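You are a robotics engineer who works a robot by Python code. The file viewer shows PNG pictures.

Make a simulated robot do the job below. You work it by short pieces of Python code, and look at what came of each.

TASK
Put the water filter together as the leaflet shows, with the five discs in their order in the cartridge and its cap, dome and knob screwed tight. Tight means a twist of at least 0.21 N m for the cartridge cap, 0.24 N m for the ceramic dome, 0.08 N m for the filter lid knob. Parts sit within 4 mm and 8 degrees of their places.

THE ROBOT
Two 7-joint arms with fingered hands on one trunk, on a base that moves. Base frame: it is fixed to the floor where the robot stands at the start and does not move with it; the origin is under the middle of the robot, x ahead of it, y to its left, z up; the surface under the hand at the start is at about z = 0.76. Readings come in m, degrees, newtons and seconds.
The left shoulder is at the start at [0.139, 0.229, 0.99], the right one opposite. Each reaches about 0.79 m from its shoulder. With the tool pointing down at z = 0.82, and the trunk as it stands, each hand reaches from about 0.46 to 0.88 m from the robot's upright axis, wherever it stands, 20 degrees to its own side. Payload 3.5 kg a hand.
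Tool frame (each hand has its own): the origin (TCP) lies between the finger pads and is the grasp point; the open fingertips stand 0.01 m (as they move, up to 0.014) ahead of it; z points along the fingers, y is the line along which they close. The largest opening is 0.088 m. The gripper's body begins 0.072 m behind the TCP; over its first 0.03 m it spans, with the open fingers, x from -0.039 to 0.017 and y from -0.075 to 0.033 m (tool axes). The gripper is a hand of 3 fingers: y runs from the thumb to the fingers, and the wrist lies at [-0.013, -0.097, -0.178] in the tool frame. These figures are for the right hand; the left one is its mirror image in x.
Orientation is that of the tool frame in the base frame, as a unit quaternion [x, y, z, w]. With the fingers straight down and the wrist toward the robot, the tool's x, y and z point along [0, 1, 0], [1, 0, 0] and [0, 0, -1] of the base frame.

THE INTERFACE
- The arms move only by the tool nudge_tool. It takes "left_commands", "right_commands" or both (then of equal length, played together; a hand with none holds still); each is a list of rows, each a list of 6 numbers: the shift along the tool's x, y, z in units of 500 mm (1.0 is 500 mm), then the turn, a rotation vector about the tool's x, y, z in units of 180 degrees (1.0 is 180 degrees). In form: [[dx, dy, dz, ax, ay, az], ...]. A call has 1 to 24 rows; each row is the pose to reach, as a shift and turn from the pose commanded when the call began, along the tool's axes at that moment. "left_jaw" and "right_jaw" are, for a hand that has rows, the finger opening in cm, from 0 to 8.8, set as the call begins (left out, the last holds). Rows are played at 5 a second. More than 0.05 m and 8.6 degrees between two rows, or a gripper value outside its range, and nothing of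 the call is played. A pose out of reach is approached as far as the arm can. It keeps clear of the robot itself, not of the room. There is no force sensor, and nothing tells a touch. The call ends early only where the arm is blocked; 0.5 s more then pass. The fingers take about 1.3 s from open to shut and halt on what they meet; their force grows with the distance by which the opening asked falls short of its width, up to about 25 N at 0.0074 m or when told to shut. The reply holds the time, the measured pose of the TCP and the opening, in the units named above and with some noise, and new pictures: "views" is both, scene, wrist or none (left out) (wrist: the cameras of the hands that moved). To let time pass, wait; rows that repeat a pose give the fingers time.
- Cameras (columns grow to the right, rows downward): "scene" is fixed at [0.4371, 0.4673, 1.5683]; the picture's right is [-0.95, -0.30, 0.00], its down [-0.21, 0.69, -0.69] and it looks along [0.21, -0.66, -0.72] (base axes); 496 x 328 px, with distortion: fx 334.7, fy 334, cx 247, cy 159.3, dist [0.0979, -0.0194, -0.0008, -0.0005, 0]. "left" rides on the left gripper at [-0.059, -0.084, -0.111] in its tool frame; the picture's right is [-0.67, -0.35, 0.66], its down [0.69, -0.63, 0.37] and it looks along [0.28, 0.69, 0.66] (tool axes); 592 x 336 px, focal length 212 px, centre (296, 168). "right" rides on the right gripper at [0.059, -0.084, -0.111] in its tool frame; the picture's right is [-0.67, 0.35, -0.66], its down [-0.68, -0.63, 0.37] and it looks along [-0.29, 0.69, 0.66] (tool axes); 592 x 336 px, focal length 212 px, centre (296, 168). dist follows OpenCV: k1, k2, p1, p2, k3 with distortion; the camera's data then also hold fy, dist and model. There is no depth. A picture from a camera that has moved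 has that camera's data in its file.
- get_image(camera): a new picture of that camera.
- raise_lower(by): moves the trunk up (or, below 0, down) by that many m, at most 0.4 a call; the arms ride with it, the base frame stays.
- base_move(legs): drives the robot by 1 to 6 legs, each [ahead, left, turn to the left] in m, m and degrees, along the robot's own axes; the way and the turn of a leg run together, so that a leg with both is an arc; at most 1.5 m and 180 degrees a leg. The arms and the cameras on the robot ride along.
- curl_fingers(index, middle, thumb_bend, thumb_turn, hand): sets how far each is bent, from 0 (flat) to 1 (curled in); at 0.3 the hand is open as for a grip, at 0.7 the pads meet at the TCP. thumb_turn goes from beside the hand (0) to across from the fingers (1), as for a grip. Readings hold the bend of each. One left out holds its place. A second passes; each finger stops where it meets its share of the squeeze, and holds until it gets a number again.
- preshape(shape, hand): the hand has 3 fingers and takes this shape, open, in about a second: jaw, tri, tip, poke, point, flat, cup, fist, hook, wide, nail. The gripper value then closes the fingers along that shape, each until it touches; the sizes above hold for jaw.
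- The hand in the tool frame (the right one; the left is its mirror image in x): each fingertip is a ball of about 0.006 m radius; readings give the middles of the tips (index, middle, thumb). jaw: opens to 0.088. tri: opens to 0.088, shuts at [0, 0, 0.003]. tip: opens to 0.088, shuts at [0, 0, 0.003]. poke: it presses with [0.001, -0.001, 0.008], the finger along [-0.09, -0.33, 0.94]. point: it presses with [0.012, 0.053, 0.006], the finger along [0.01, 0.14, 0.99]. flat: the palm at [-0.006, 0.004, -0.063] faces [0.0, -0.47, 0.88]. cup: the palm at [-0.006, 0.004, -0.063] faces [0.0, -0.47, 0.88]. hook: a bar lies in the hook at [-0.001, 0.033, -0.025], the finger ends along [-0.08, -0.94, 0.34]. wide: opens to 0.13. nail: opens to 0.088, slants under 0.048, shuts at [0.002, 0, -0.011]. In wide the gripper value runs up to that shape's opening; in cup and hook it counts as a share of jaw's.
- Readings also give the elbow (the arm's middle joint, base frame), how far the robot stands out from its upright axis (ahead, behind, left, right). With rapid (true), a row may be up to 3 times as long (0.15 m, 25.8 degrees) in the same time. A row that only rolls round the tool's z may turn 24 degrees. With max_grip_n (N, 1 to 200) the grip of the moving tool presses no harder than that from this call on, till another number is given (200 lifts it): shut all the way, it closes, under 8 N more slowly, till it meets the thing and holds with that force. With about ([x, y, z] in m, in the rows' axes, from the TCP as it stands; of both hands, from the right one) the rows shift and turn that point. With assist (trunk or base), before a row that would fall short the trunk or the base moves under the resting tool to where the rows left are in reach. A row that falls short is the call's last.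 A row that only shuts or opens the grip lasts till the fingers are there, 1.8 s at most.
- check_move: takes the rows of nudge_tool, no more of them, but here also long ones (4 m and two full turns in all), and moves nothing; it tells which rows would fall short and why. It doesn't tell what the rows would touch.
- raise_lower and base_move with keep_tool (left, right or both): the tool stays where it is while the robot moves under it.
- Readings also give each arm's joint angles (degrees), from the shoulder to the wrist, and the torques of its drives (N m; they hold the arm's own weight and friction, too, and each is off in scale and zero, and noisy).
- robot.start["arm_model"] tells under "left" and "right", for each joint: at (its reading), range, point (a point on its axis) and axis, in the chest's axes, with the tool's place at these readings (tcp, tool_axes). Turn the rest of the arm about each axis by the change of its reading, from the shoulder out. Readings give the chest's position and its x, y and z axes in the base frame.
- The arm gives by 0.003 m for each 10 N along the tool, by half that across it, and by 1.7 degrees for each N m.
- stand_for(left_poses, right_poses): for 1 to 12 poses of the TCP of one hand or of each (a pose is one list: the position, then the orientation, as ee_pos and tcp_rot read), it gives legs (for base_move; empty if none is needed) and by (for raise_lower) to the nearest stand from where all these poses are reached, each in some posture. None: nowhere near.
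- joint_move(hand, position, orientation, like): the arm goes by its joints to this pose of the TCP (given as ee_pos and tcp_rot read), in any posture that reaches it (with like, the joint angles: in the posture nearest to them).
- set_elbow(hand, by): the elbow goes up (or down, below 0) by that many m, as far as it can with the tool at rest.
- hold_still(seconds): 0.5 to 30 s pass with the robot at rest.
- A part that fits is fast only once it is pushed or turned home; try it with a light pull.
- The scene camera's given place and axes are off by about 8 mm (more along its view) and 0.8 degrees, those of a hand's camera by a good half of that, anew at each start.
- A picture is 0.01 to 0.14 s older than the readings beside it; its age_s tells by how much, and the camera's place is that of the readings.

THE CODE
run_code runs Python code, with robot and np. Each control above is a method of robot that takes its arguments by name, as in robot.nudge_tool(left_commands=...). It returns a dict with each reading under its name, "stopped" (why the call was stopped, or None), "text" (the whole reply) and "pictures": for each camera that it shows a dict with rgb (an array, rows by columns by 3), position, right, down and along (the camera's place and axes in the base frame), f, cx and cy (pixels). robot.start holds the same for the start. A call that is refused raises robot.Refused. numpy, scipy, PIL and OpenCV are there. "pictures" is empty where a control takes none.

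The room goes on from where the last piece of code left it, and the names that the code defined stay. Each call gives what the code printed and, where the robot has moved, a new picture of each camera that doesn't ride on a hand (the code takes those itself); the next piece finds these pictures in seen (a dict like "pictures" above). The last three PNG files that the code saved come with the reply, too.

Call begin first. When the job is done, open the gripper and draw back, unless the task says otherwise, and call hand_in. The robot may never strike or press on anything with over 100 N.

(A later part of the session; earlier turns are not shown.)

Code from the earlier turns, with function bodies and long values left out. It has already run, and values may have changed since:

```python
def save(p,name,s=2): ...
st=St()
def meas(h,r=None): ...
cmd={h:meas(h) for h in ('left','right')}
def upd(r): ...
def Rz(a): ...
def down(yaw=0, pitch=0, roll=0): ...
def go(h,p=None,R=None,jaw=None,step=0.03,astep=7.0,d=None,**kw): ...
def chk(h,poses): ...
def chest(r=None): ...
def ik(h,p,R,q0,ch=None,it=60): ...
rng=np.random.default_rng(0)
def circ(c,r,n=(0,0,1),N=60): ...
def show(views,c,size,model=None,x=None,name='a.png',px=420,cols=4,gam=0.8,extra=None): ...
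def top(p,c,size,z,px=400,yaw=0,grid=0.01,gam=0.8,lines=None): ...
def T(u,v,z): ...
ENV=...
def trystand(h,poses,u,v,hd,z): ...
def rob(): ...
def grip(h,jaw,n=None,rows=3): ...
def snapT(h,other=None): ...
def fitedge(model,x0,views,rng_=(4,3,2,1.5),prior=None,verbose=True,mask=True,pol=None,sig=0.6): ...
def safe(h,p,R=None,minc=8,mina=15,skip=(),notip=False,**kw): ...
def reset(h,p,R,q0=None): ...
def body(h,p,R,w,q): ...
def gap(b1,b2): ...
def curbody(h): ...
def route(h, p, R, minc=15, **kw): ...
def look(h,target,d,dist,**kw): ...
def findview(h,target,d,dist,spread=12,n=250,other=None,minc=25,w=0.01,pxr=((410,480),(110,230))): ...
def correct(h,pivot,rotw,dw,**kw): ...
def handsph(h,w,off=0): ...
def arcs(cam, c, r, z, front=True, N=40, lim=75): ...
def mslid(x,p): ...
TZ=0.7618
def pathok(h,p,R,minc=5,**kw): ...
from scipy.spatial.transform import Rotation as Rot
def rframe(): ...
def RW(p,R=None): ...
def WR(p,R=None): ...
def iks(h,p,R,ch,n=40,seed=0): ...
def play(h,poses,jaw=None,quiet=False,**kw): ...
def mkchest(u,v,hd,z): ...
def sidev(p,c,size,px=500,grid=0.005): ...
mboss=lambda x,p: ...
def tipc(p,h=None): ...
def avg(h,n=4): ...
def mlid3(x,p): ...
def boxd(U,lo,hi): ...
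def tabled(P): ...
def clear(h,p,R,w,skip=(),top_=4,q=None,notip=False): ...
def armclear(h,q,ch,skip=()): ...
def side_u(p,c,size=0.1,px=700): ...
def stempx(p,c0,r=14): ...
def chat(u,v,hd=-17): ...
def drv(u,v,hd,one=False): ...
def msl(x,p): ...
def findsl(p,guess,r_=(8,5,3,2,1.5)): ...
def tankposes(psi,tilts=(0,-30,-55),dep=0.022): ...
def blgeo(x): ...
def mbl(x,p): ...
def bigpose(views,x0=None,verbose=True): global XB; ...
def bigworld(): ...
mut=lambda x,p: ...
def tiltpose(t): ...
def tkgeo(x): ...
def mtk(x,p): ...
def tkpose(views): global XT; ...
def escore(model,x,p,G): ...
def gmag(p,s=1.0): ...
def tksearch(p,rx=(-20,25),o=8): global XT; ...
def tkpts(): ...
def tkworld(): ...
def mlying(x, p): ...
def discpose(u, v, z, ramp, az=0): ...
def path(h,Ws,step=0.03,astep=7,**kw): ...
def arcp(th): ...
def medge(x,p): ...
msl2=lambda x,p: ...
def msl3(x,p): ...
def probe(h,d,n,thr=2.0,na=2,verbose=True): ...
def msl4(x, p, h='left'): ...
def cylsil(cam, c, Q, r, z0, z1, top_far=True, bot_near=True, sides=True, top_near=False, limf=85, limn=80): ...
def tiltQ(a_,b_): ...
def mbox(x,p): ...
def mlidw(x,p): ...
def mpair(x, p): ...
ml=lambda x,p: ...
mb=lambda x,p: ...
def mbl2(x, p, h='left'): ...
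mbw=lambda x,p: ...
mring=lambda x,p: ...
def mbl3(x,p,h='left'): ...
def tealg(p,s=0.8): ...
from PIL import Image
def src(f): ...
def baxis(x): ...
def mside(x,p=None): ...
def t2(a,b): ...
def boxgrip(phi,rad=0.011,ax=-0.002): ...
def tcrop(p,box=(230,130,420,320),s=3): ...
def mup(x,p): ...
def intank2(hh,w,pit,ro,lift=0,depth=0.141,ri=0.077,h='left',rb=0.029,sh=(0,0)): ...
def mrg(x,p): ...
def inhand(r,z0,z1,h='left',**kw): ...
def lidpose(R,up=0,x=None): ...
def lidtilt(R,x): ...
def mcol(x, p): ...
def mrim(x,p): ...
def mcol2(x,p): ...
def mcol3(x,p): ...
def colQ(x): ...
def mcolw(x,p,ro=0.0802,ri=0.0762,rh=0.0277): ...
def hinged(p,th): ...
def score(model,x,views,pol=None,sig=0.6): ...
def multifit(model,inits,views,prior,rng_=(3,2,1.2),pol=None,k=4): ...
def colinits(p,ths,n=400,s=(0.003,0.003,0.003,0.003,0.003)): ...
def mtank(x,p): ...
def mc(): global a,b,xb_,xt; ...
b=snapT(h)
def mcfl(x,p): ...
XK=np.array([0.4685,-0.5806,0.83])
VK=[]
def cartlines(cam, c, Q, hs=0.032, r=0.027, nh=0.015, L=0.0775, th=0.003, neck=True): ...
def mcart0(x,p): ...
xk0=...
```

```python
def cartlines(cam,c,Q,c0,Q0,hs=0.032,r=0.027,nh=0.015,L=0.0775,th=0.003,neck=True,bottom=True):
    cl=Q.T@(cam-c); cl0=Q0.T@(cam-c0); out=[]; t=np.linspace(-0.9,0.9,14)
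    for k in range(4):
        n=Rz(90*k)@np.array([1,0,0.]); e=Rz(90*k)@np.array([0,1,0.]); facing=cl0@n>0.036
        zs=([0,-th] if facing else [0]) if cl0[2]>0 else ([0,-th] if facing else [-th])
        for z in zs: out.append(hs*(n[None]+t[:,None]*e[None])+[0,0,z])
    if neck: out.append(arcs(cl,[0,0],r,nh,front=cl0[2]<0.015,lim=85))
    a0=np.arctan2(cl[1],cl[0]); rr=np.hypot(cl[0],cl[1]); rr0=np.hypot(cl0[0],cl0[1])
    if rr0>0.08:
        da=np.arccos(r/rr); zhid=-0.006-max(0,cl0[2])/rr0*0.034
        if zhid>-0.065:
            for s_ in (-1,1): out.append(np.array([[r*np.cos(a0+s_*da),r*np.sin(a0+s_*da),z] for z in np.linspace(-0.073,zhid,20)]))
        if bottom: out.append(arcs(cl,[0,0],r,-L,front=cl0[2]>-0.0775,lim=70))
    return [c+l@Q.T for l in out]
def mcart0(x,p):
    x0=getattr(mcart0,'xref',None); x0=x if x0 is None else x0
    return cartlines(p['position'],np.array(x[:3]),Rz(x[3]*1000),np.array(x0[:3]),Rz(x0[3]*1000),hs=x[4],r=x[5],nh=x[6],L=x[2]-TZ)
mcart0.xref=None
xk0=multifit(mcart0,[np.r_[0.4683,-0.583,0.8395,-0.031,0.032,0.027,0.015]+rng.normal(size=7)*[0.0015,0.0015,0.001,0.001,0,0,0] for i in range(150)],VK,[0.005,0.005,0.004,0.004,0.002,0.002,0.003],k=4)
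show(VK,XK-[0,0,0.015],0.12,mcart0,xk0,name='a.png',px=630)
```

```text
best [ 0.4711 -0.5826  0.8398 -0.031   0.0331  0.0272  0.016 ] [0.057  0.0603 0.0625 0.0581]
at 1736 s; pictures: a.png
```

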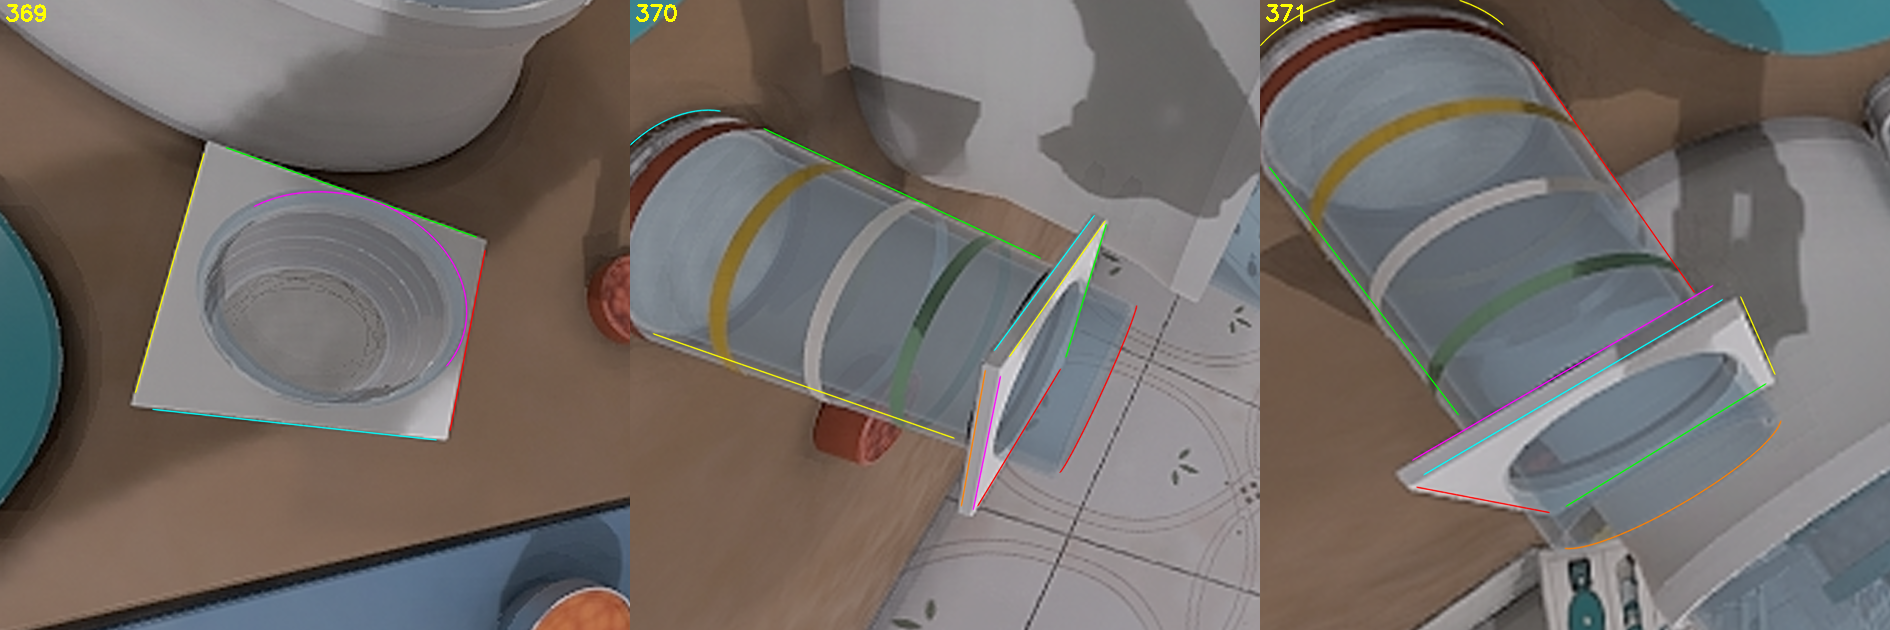

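```python
XK=xk0[:3].copy(); CH=np.array([0.5157,-0.4346,1.007])
ENV['cart']=('cyl',XK[:2].copy(),0.046,TZ,0.856)
print(rob(),st.r['chest position'])
for yaw in (10,25,40):
    R1=down(yaw); R2=down(yaw+9.6)
    print(yaw,clear('right',XK+[0,0,0.0125],R1,0.075,skip=('cart',),top_=3))
    for ub,vb,zb in ((0.138,-0.269,1.234),(0.138,-0.269,1.29),(0.09,-0.30,1.26)):
        trystand('right',[(XK+[0,0,0.0125],R1),(XK+[0,0,0.30],R1),(CH+[0,0,0.135],R2),(CH+[0,0,0.015],R2)],ub,vb,-17.9,zb)
```

```text
(np.float64(0.13788523234271993), np.float64(-0.26904212068334976), -17.9) [0.0431, -0.2955, 1.2342]
10 [(39, 'stand', 'finger'), (46, 'lower', 'finger'), (75, 'biglid', 'tip')]
(0.138, -0.269, -17.9, 1.234)  | ok  [ 38  45 -52 101  53 -63  49] (89, 'pole') | ok  [ 68  60 -42 115  99 -96  66] (191, 'pole') | ok  [ 81  37 -50 103  94 -98  70] (220, 'pole') | ok  [ 66  33 -55 104  75 -88  65] (130, 'lower')
(0.138, -0.269, -17.9, 1.29)  | ok  [ 35  39 -55  89  48 -53  43] (130, 'pole') | ok  [ 59  56 -44 113  89 -90  62] (215, 'pole') | ok  [ 71  33 -52 101  85 -93  66] (238, 'pole') | ok  [ 58  29 -57  98  66 -81  59] (134, 'lower')
(0.09, -0.3, -17.9, 1.26)  | ok  [ 44  34 -54  82  53 -57  42] (123, 'pole') | ok  [ 68  48 -44 101  91 -94  60] (201, 'pole') | ok  [ 79  26 -50  86  86 -93  59] (238, 'lower') | ok  [ 66  23 -55  85  70 -81  53] (134, 'lower')
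25 [(27, 'stand', 'finger'), (34, 'lower', 'finger'), (77, 'biglid', 'tip')]
(0.138, -0.269, -17.9, 1.234)  | ok  [ 39  46 -51  97  66 -57  24] (89, 'pole') | ok  [ 68  62 -42 111 106 -87  44] (195, 'pole') | ok  [ 80  38 -51 100 100 -89  49] (219, 'pole') | ok  [ 66  35 -54 101  83 -80  43] (132, 'lower')
(0.138, -0.269, -17.9, 1.29)  | ok  [ 37  40 -55  84  64 -47  15] (126, 'pole') | ok  [ 61  58 -45 109  97 -80  39] (225, 'pole') | ok  [ 72  36 -53  98  92 -83  44] (242, 'pole') | ok  [ 59  31 -57  94  76 -72  36] (136, 'lower')
(0.09, -0.3, -17.9, 1.26)  | ok  [ 45  35 -53  78  68 -52  14] (120, 'pole') | ok  [ 69  50 -45  97  99 -86  38] (208, 'pole') | ok  [ 80  28 -51  82  95 -85  38] (241, 'lower') | ok  [ 67  24 -55  81  81 -74  31] (135, 'lower')
40 [(18, 'stand', 'finger'), (25, 'lower', 'finger'), (81, 'biglid', 'tip')]
(0.138, -0.269, -17.9, 1.234)  | ok  [ 41  46 -50  91  83 -57  -2] (89, 'pole') | ok  [ 69  62 -43 105 116 -84  23] (198, 'pole') | ok  [ 81  39 -51  95 110 -85  27] (222, 'pole') | ok  [ 67  35 -54  95  94 -75  21] (133, 'lower')
(0.138, -0.269, -17.9, 1.29)  | ok  [ 39  39 -54  79  84 -49 -14] (123, 'pole') | ok  [ 63  59 -48 103 109 -77  17] (233, 'pole') | ok  [ 74  37 -55  93 103 -78  22] (246, 'lower') | ok  [ 61  32 -58  89  89 -68  13] (137, 'lower')
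(0.09, -0.3, -17.9, 1.26)  | ok  [ 46  34 -52  71  86 -54 -13] (118, 'pole') | ok  [ 71  50 -47  91 110 -83  17] (214, 'pole') | ok  [ 81  28 -52  76 106 -82  16] (242, 'lower') | ok  [ 69  24 -55  75  94 -72   8] (135, 'lower')
at 1736 s; pictures: none, as the robot has not moved
```

```python
h='right'; R1=down(15); R2=down(24.6)
print(safe(h,T(0.52,-0.50,1.08)))
reset(h,T(0.55,-0.50,1.10),R1,q0=np.array([65,60,-42,115,99,-96,66.]))
print(safe(h,XK+[0,0,0.17],R1,jaw=7.2)); print(safe(h,XK+[0,0,0.05],R1,step=0.02))
a=snapT(h)
def mcart1(x,p):
    x0=getattr(mcart1,'xref',None); x0=x if x0 is None else x0
    return cartlines(p['position'],np.array(x[:3]),Rz(x[3]*1000),np.array(x0[:3]),Rz(x0[3]*1000),hs=0.033,r=0.0272,nh=0.016,L=0.0765)
xk1=multifit(mcart1,[xk0[:4]+rng.normal(size=4)*0.001 for i in range(60)],[a],[0.005,0.005,0.002,0.004],k=4)
show([a],XK-[0,0,0.015],0.12,mcart1,xk1,name='a.png',px=800)
```

```text
right p [ 0.3513 -0.6291  1.0789] err mm [ 0.2  1.1 -1.1] deg 0.2 w 0.0399 q [50.0, 99.0, -80.0, 123.1, -143.4, -49.2, 133.8] t 1737.4
True
[ 45.  78. -28. 128. 100. -82.  50.] 1.5706495798571776e-05
right p [ 0.3811 -0.6385  1.1002] err mm [1.3 0.5 0.2] deg 0.2 w 0.0399 q [46.3, 79.4, -30.1, 129.3, 99.8, -79.5, 50.4] t 1741.8
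right p [ 0.4718 -0.5815  1.0102] err mm [0.7 1.1 0.4] deg 0.1 w 0.0724 q [50.6, 54.1, -43.5, 113.8, 79.0, -81.9, 52.8] t 1743.8
True
right p [ 0.4715 -0.5821  0.8896] err mm [ 0.4  0.5 -0.2] deg 0.1 w 0.0724 q [39.1, 46.7, -47.9, 104.2, 61.3, -67.5, 43.0] t 1745.5
True
best [ 0.4705 -0.5815  0.8393 -0.0308] [0.066  0.066  0.0659 0.066 ]
at 1746 s; pictures: scene, a.png
```

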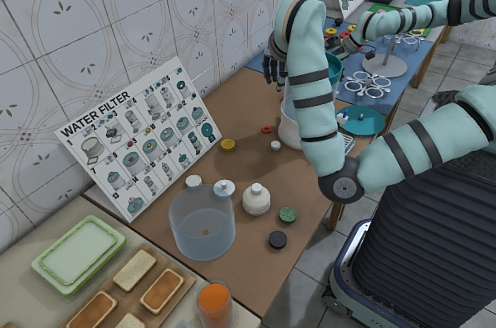

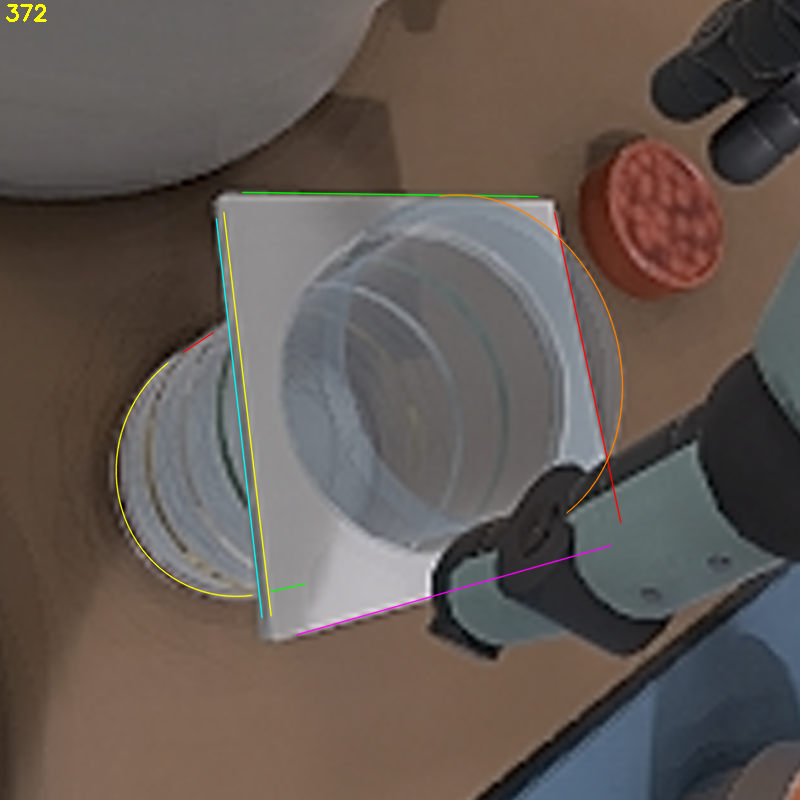

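```python
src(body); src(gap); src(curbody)
def bodyat(h,p,R,w): 
    q,e=ik(h,np.array(p),R,np.array(st.r[h+'_joint angles'],float),chest(),40); return body(h,np.array(p),R,w,q)
B1=bodyat('right',CH+[0,0,0.015],R2,0.07); B2=bodyat('right',CH+[0,0,0.10],R2,0.07)
print(type(B1), getattr(B1,'shape',None))
```

```text
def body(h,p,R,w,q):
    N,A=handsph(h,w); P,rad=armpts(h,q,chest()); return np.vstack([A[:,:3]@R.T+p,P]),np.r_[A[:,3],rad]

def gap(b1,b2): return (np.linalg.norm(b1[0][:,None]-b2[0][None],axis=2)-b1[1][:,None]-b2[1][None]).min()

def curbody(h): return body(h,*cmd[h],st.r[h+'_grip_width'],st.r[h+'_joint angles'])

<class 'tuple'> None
at 1746 s; pictures: none, as the robot has not moved
```

```python
def cat(*Bs): return np.vstack([b_[0] for b_ in Bs]),np.concatenate([b_[1] for b_ in Bs])
col=(np.array([CH+[0,0,z] for z in (0.03,0.07,0.11)]),np.array([0.047]*3))
OB=cat(B1,B2,col)
dL=np.array([-0.15,-0.98,-0.85])
v=findview('left',CH,dL,0.25,other=OB,minc=35,n=500)
print(route('left',*v)); b=snapT('left')
XK=xk1[:3].copy()
go(h,XK+[0,0,0.017],R1,step=0.01)
p_,_,_=avg(h,2); e=XK-p_; print(e*1000)
go(h,d=[e[0]*0.8,e[1]*0.8,-0.0045])
grip(h,6.0); grip(h,5.3); grip(h,4.7)
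a0=snapT(h)
go(h,d=[0,0,0.012],step=0.004)
a1=snapT(h); upd(robot.hold_still(seconds=3)); a2=snapT(h); print(st.r['right_grip_width'],st.r['right_fingertips'])
Image.fromarray(np.hstack([tcrop(x,(172,130,362,320)) for x in (a0,a1,a2)])).save('a.png'); save(b,'b.png',2)
```

```text
view [ 0.6907 -0.1249  1.0706] [  44.    5.   20.   95.   82. -121.   26.] clear 76 gap 91
left p [ 0.6259 -0.3215  1.0727] err mm [ 1.9 -0.1  2.1] deg 0.3 w 0.0201 q [42.4, 12.6, 12.8, 95.4, 86.3, -114.1, 28.1] t 1747.7
True
right p [ 0.4716 -0.5811  0.8559] err mm [ 1.1  0.4 -0.4] deg 0.1 w 0.0724 q [36.8, 44.3, -49.0, 100.5, 57.1, -63.1, 40.4] t 1749.5
[ -0.8931  -0.3483 -16.5922]
right p [ 0.469  -0.5821  0.8511] err mm [-0.8 -0.3 -0.7] deg 0.2 w 0.0724 q [36.4, 44.3, -49.1, 100.2, 56.6, -62.4, 40.0] t 1751.1
right p [ 0.469  -0.5823  0.851 ] err mm [-0.8 -0.5 -0.8] deg 0.1 w 0.0628 q [36.4, 44.3, -49.1, 100.2, 56.6, -62.5, 40.0] t 1752.5
   tips [[0.0073, 0.0347, 0.0037], [-0.0079, 0.0359, 0.0027], [-0.0003, -0.0369, 0.0033]] bend [0.43, 0.42, 0.41, 0.99]
right p [ 0.4691 -0.5823  0.8511] err mm [-0.7 -0.5 -0.7] deg 0.1 w 0.0538 q [36.4, 44.3, -49.1, 100.2, 56.6, -62.5, 40.0] t 1754.0
   tips [[0.0086, 0.0318, 0.0041], [-0.0082, 0.0311, 0.0045], [-0.0002, -0.0332, 0.0032]] bend [0.46, 0.47, 0.44, 1.0]
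right p [ 0.4691 -0.5823  0.851 ] err mm [-0.7 -0.5 -0.8] deg 0.1 w 0.0503 q [36.4, 44.3, -49.1, 100.2, 56.6, -62.4, 40.0] t 1755.3
   tips [[0.0076, 0.0303, 0.0035], [-0.0071, 0.0305, 0.0042], [-0.0002, -0.0332, 0.0032]] bend [0.47, 0.48, 0.47, 1.0]
right p [ 0.4701 -0.5828  0.8639] err mm [ 0.3 -1.   0.1] deg 0.1 w 0.0488 q [37.1, 45.1, -48.7, 101.8, 57.9, -64.2, 41.1] t 1756.8
0.049 [[0.0089, 0.03, 0.0035], [-0.0073, 0.0304, 0.0032], [-0.0006, -0.032, 0.0019]]
at 1761 s; pictures: scene, a.png, b.png
```

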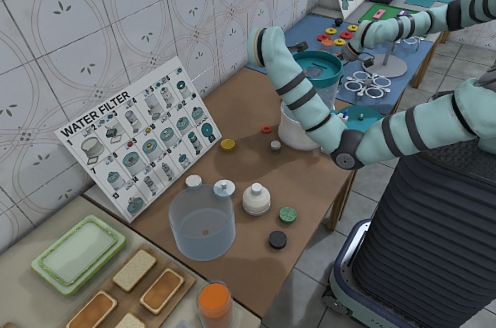

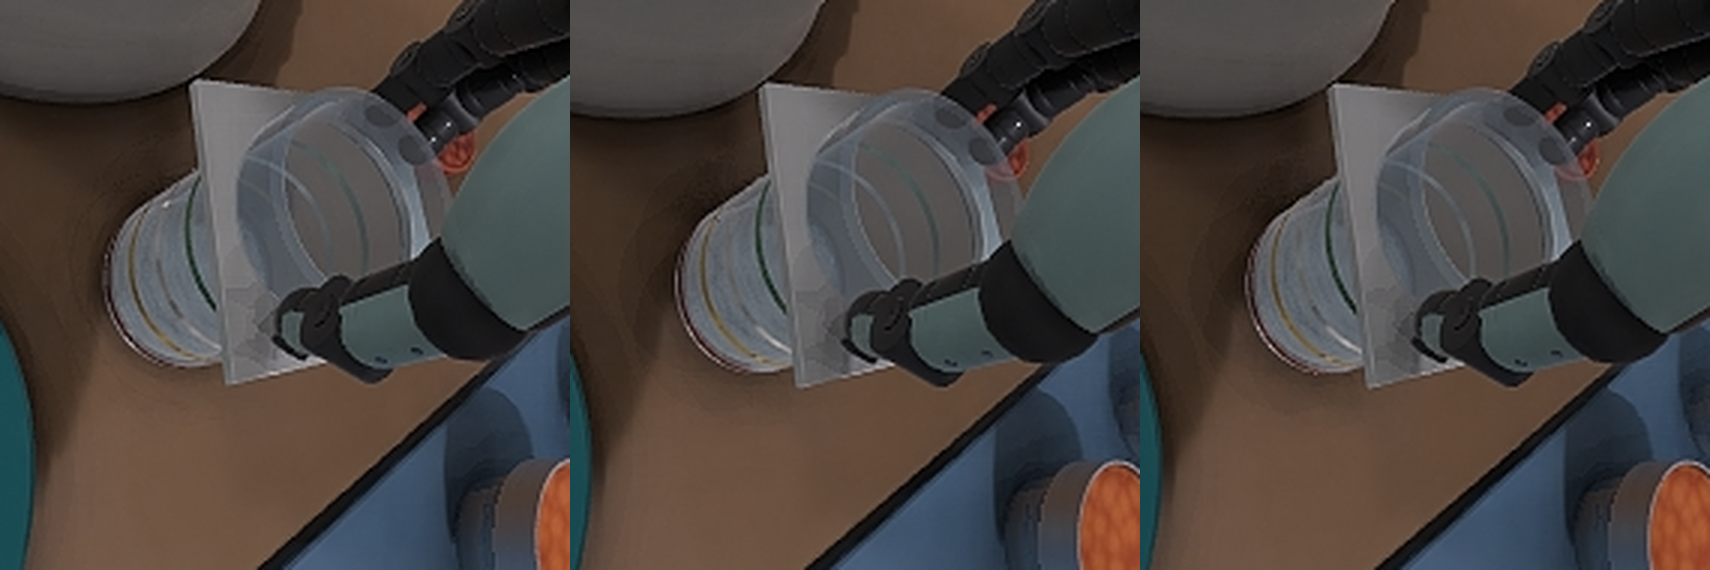

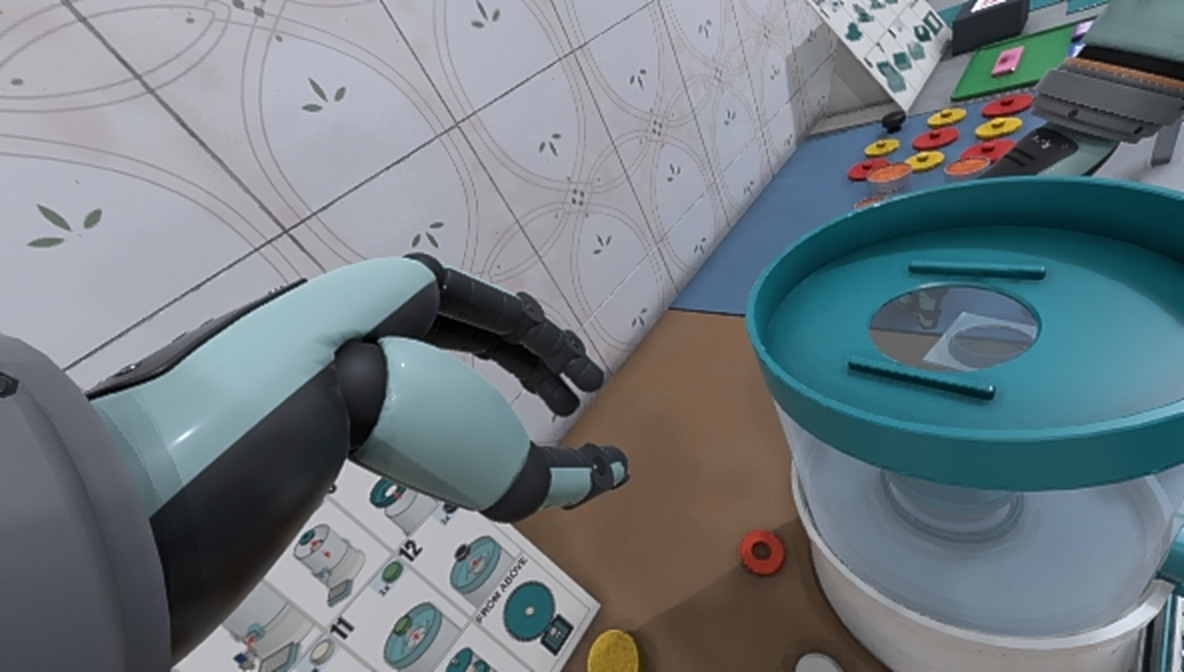

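```python
ENV.pop('cart',None)
p0=cmd[h][0]
W=[(p0+[-0.003,-0.01,0.06],R1),(np.r_[p0[:2]+[0,-0.005],1.14],R2),(np.r_[CH[:2],1.142],R2),(np.r_[CH[:2],1.104],R2)]
print(chk(h,W).split('\n')[0],[round(gap(bodyat(h,*w_,0.05),curbody('left')),3) for w_ in W])
path(h,W,step=0.025); print(st.r['right_grip_width'])
a=snapT(h); b=snapT('left')
def cQ(x): return Rot.from_rotvec([x[4]*np.pi/0.18,x[5]*np.pi/0.18,0]).as_matrix()@Rz(x[3]*1000)
def mcart2(x,p):
    x0=getattr(mcart2,'xref',None); x0=x if x0 is None else x0
    return cartlines(p['position'],np.array(x[:3]),cQ(x),np.array(x0[:3]),cQ(x0),hs=0.033,r=0.0272,nh=0.016,L=0.0765,neck=False)
def mhole(x,p): 
    cam=p['position']; return [arcs(cam,x[:2],0.028,x[2],front=True,lim=80),arcs(cam,x[:2],0.0802,x[2]+0.0235,front=False,lim=100,N=60),arcs(cam,x[:2],0.0762,x[2]+0.0235,front=True,lim=70)]
P_=meas(h)[0]
xk2=multifit(mcart2,[np.r_[P_-[0,0,0.012],-0.0212,0,0]+rng.normal(size=6)*0.0013 for i in range(150)],[a,b],[0.004,0.004,0.003,0.004,0.004,0.004],k=4)
xho=fitedge(mhole,CH,[a,b],rng_=(2,1.5,1),prior=[0.004,0.004,0.003])
bot=xk2[:3]-cQ(xk2)[:,2]*0.0765; print('bottom-hole',(bot-xho)*1000,'top-hole',(xk2[:3]-xho)*1000)
show([a,b],CH+[0,0,0.04],0.15,lambda x,p:mcart2(xk2,p)+mhole(xho,p),None,name='a.png',px=900)
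```

```text
every row is in reach [np.float64(0.277), np.float64(0.258), np.float64(0.116), np.float64(0.105)]
right p [ 0.5157 -0.4353  1.1038] err mm [ 0.  -0.7 -0.2] deg 0.3 w 0.0487 q [76.9, 36.9, -53.5, 103.6, 89.5, -90.7, 62.7] t 1765.5
0.0487
best [ 0.5149 -0.4328  1.0918 -0.0241 -0.0008  0.0011] [0.0658 0.0657 0.0591 0.0594]
fit [ 0.5152 -0.4334  1.005 ] [(86, 0.29), (62, 0.31)]
bottom-hole [-1.709  -0.3714 10.3121] top-hole [-0.2868  0.6767 86.7917]
at 1766 s; pictures: scene, a.png
```

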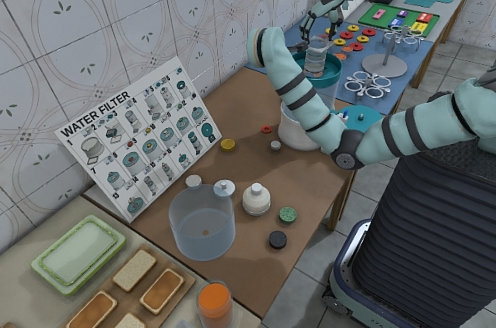

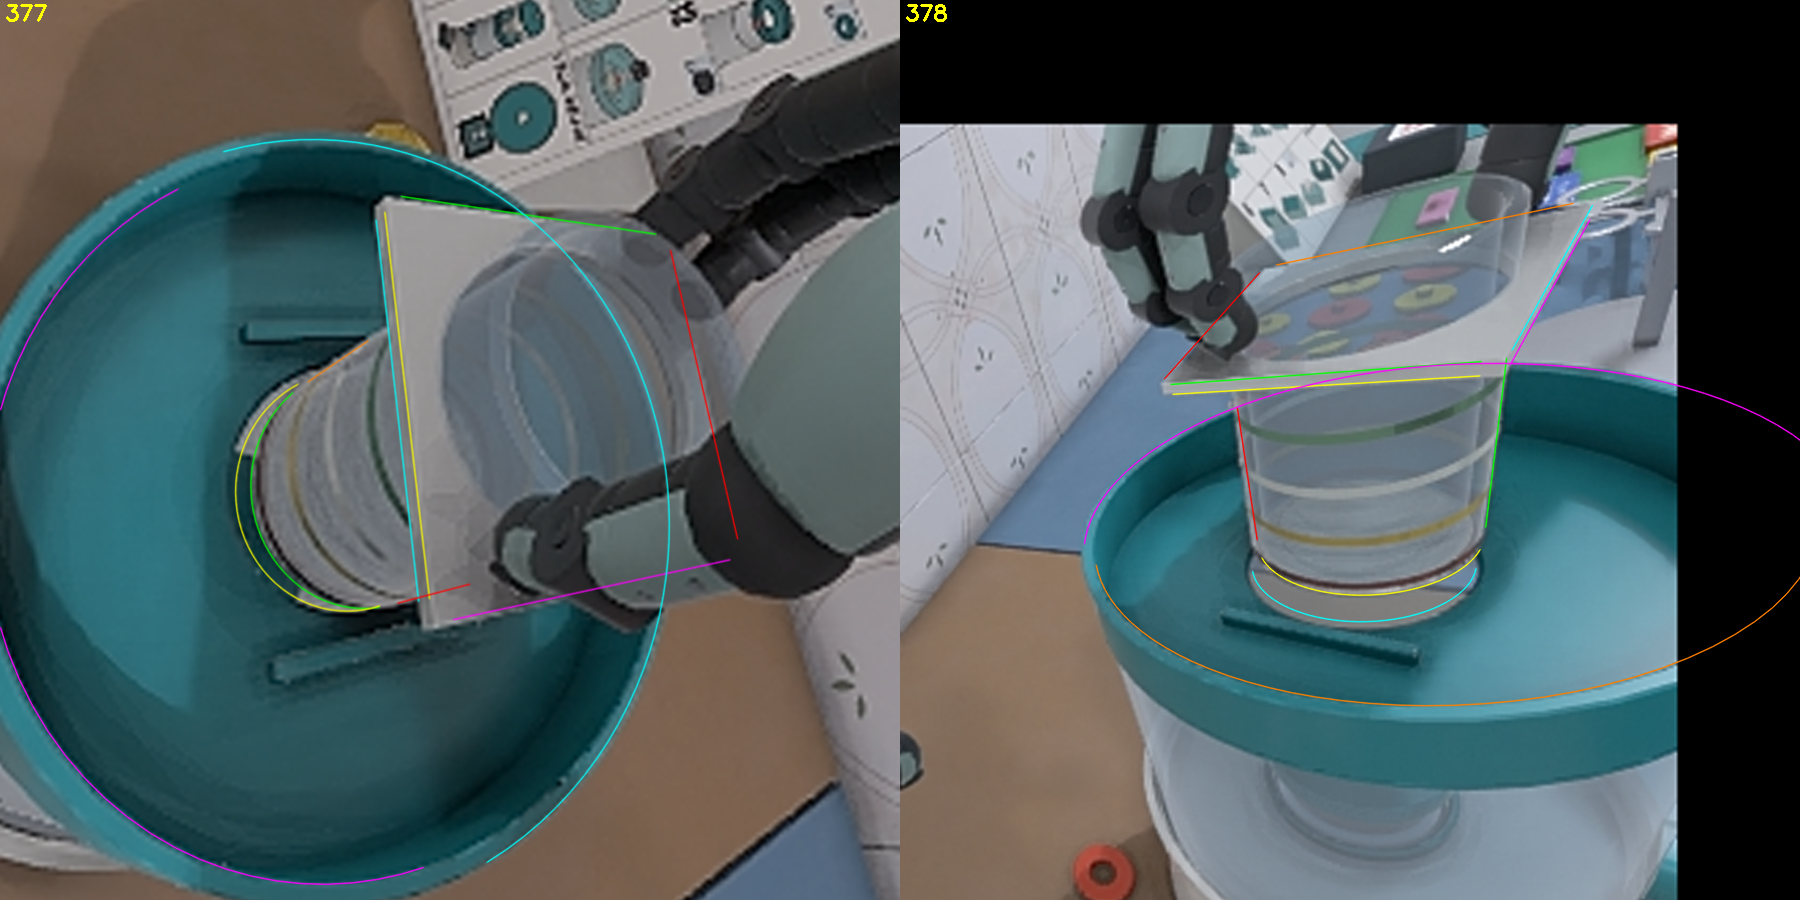

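```python
correct(h,bot,[0.6,-0.9,2.6],np.array([0.0012,0.0002,-0.006]))
hit=probe(h,[0,0,-0.0025],5,thr=2.0,na=1)
a=snapT(h); b=snapT('left'); P_=meas(h)[0]
xk2=multifit(mcart2,[np.r_[P_-[0,0,0.012],-0.0215,0,0]+rng.normal(size=6)*0.0013 for i in range(150)],[a,b],[0.004,0.004,0.003,0.004,0.004,0.004],k=4)
print(hit,(xk2[:3]-xho)*1000)
show([a,b],CH+[0,0,0.03],0.13,name='a.png',px=800)
```

```text
right p [ 0.5168 -0.4355  1.0975] err mm [ 1.2 -0.2 -0.5] deg 0.2 w 0.0494 q [74.7, 37.2, -52.5, 104.0, 88.3, -88.1, 58.2] t 1767.3
  p [ 0.5161 -0.4349  1.0947] lag -0.3 F [-0.3 -0.2  0.3] w 0.0494
  p [ 0.516  -0.435   1.0928] lag 0.3 F [ 0.2  0.1 -0.2] w 0.0494
  p [ 0.5171 -0.4356  1.0893] lag -0.7 F [-0.1 -0.   0.1] w 0.0494
  p [ 0.5166 -0.4359  1.0872] lag -0.3 F [0.  0.1 0.1] w 0.0494
  p [ 0.5159 -0.4346  1.0857] lag 0.7 F [-0.1 -0.   0.1] w 0.0494
best [ 0.5151 -0.4324  1.0728 -0.0202  0.0003 -0.0012] [0.0645 0.0644 0.0644 0.0642]
False [-0.1452  1.0609 67.8284]
at 1776 s; pictures: scene, a.png
```

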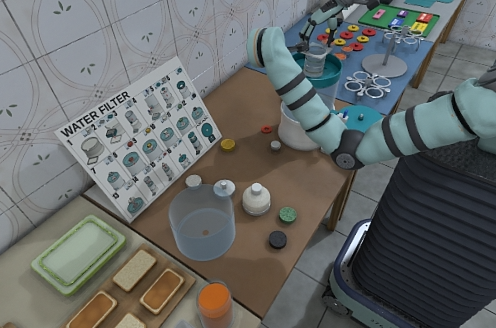

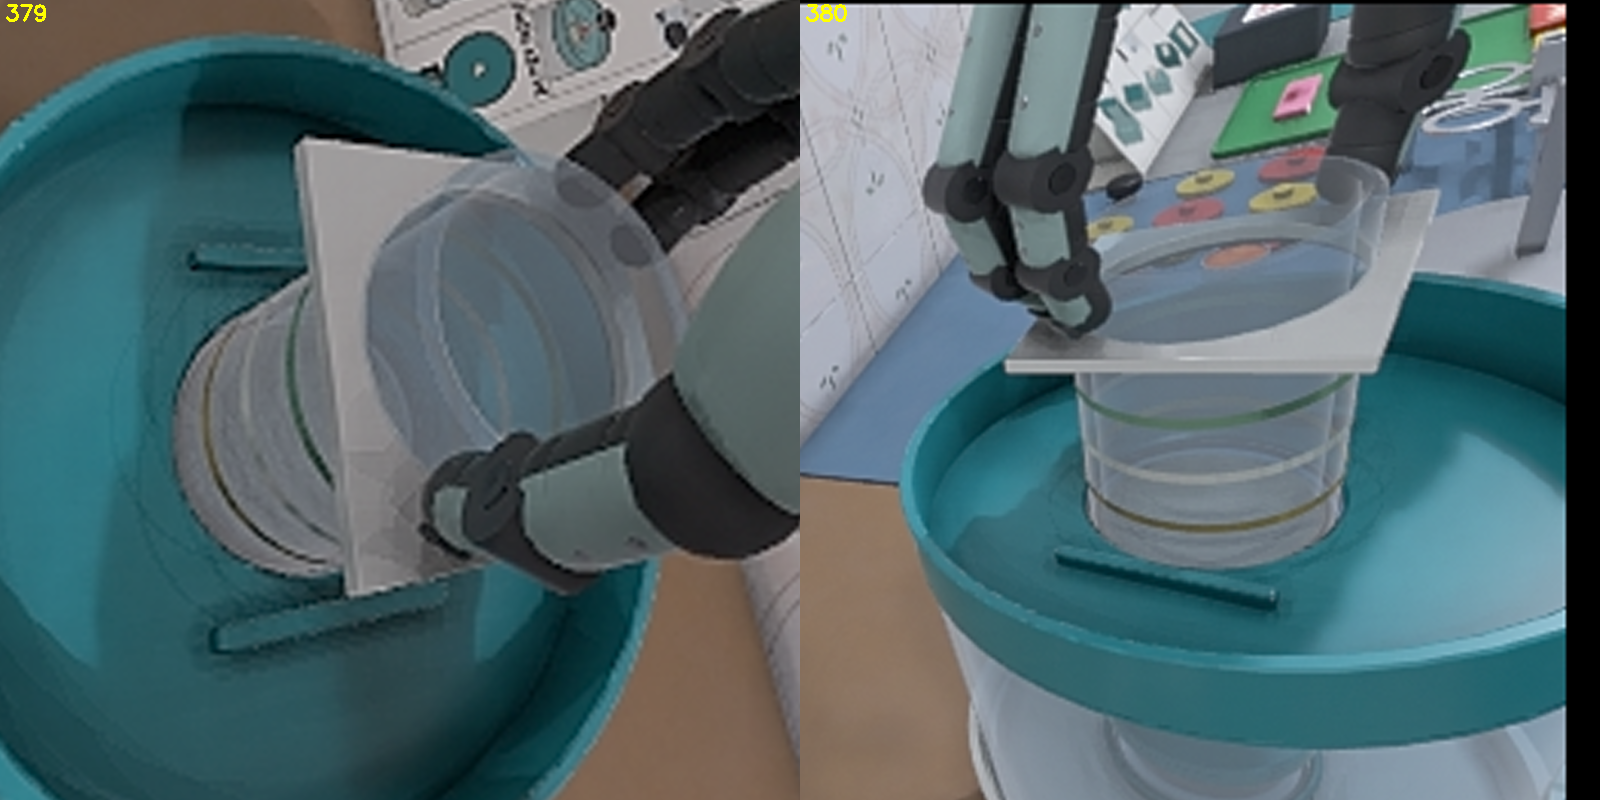

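```python
go(h,d=[0,-0.0003,-0.056],step=0.007)
a=snapT(h); b=snapT('left'); P_=meas(h)[0]
xk2=multifit(mcart2,[np.r_[P_-[0,0,0.012],-0.0210,0,0]+rng.normal(size=6)*0.0013 for i in range(150)],[a,b],[0.004,0.004,0.003,0.004,0.004,0.004],k=4)
print((xk2[:3]-xho)*1000)
Image.fromarray(np.hstack([top(p_,np.r_[xho[:2],0],0.11,1.013,px=770,yaw=-21.5) for p_ in (a,b)])).save('b.png')
show([a,b],CH+[0,0,0.01],0.11,name='a.png',px=800)
```

```text
right p [ 0.5161 -0.436   1.0305] err mm [ 0.5 -0.4  1. ] deg 0.1 w 0.0494 q [66.7, 34.9, -54.5, 103.7, 78.4, -83.3, 55.1] t 1777.7
best [ 0.5149 -0.4342  1.0172 -0.0208 -0.0003  0.    ] [0.0402 0.0384 0.0404 0.0387]
[-0.3146 -0.7974 12.1851]
at 1779 s; pictures: scene, b.png, a.png
```

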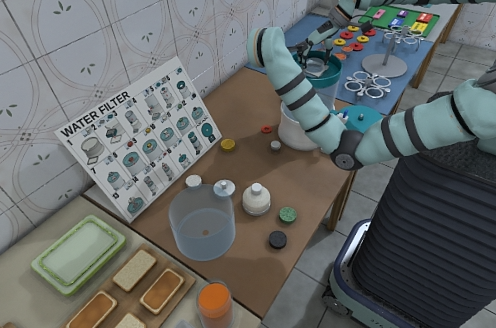

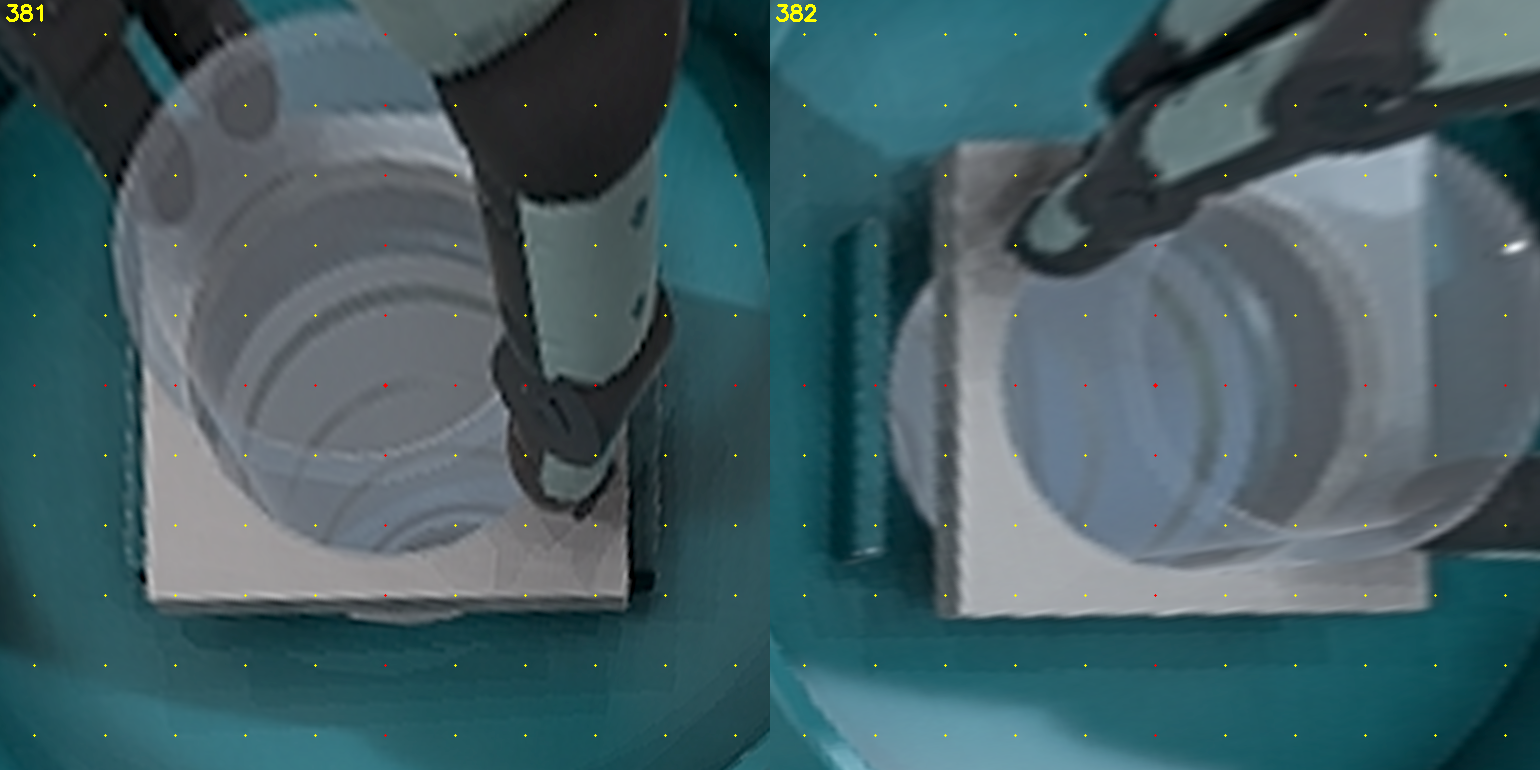

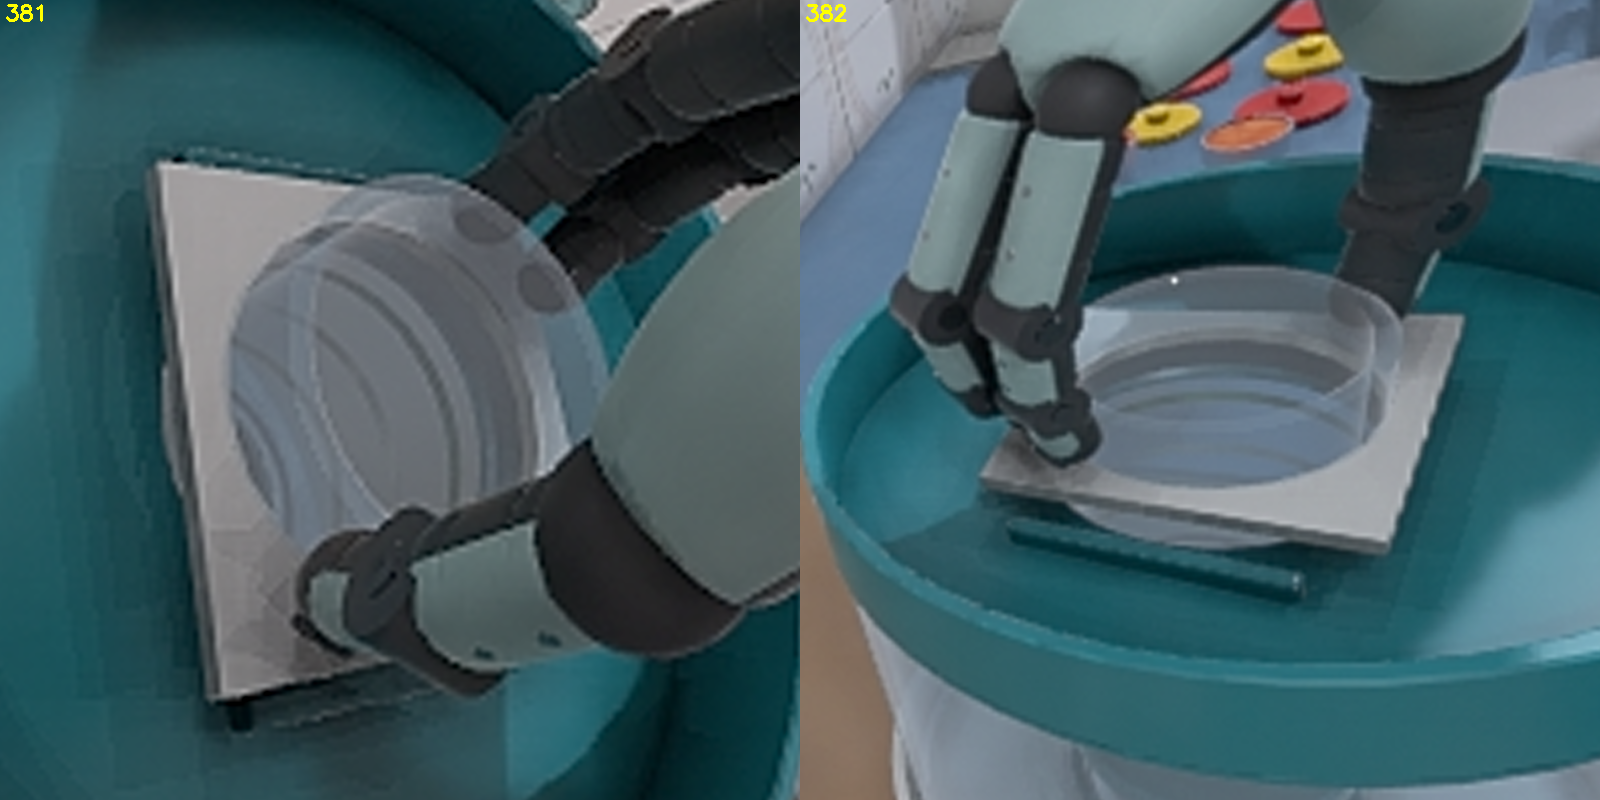

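```python
correct(h,meas(h)[0],[0,0,-0.6],np.array([0,0.0004,-0.003]))
hit=probe(h,[0,0,-0.0018],6,thr=2.5,na=1)
a=snapT(h); b=snapT('left')
show([a,b],CH+[0,0,0.01],0.11,name='a.png',px=800)
```

```text
right p [ 0.5169 -0.4343  1.0278] err mm [1.3 0.9 1.3] deg 0.1 w 0.0494 q [66.5, 34.7, -54.8, 103.7, 77.7, -83.3, 55.9] t 1779.1
  p [ 0.514  -0.4344  1.0256] lag -0.5 F [ 0.5  0.  -1.5] w 0.0487
  p [ 0.5155 -0.4356  1.0235] lag -0.8 F [ 0.6  0.5 -2.8] w 0.0495
at 1784 s; pictures: scene, a.png
```

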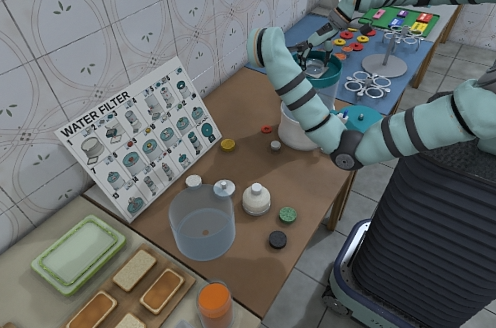

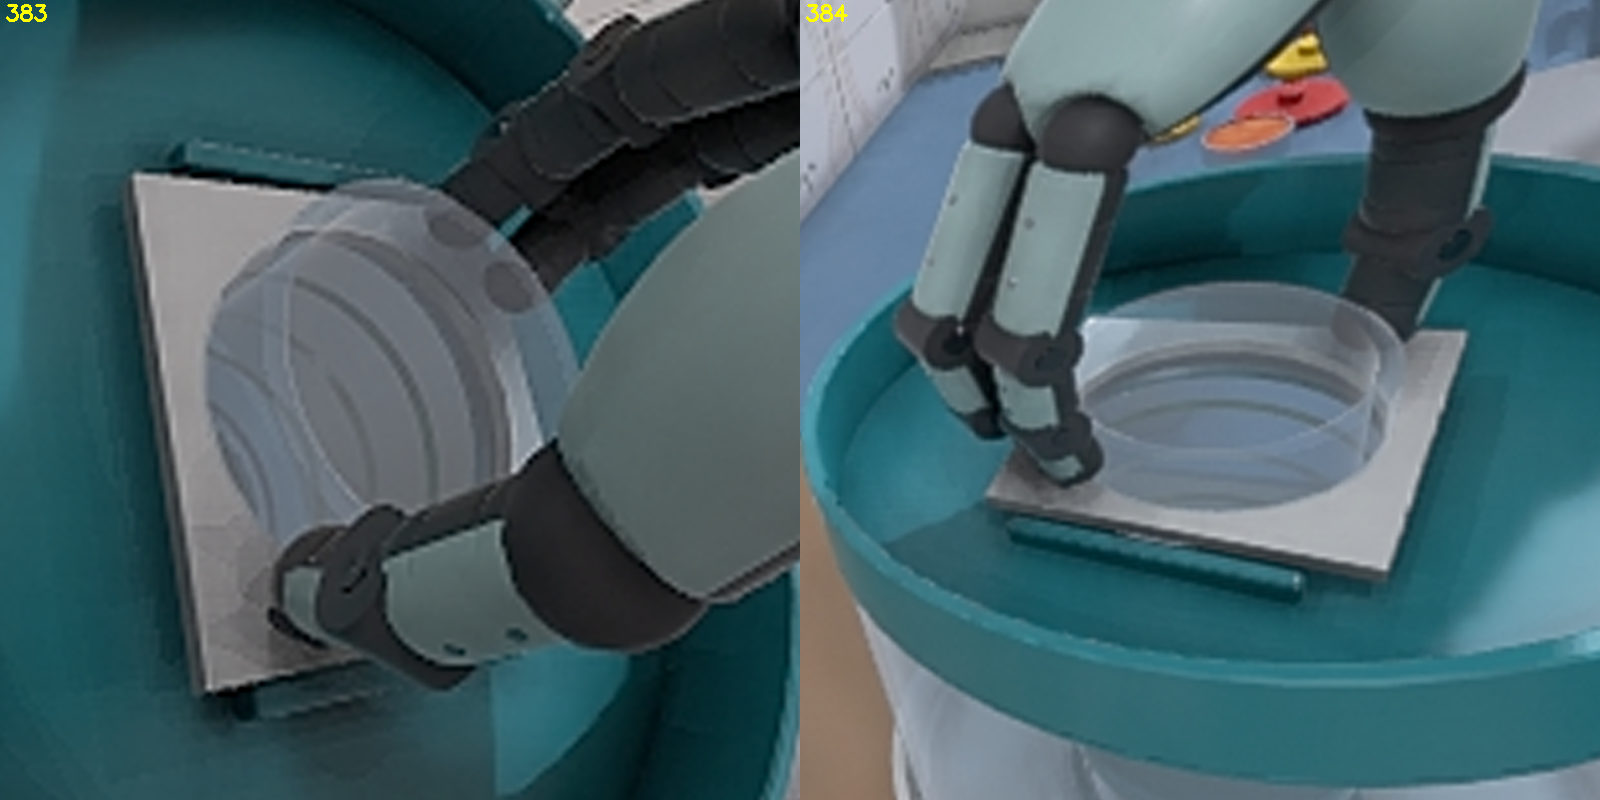

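```python
vd=Rz(68.5)@np.array([1,0,0.])
go(h,d=[0,0,0.002]); go(h,d=vd*0.0018)
hit=probe(h,[0,0,-0.0018],6,thr=2.5,na=1)
a=snapT(h); b=snapT('left')
show([a,b],CH+[0,0,0.01],0.11,name='a.png',px=800)
```

```text
right p [ 0.5162 -0.4343  1.0241] err mm [ 0.6  0.9 -0.8] deg 0.2 w 0.0488 q [66.3, 34.6, -54.9, 103.6, 77.5, -83.1, 55.7] t 1784.2
right p [ 0.5169 -0.4332  1.025 ] err mm [0.6 0.3 0.1] deg 0.2 w 0.0484 q [66.4, 34.4, -55.0, 103.4, 77.4, -83.2, 55.9] t 1784.9
  p [ 0.5162 -0.4339  1.0231] lag -0.2 F [-0.1  0.1  0.1] w 0.0494
  p [ 0.5154 -0.4331  1.0215] lag 0.0 F [-0.1  0.  -0.1] w 0.0493
  p [ 0.5161 -0.4326  1.0211] lag 1.4 F [-0.3  0.4 -2.6] w 0.0492
at 1790 s; pictures: scene, a.png
```

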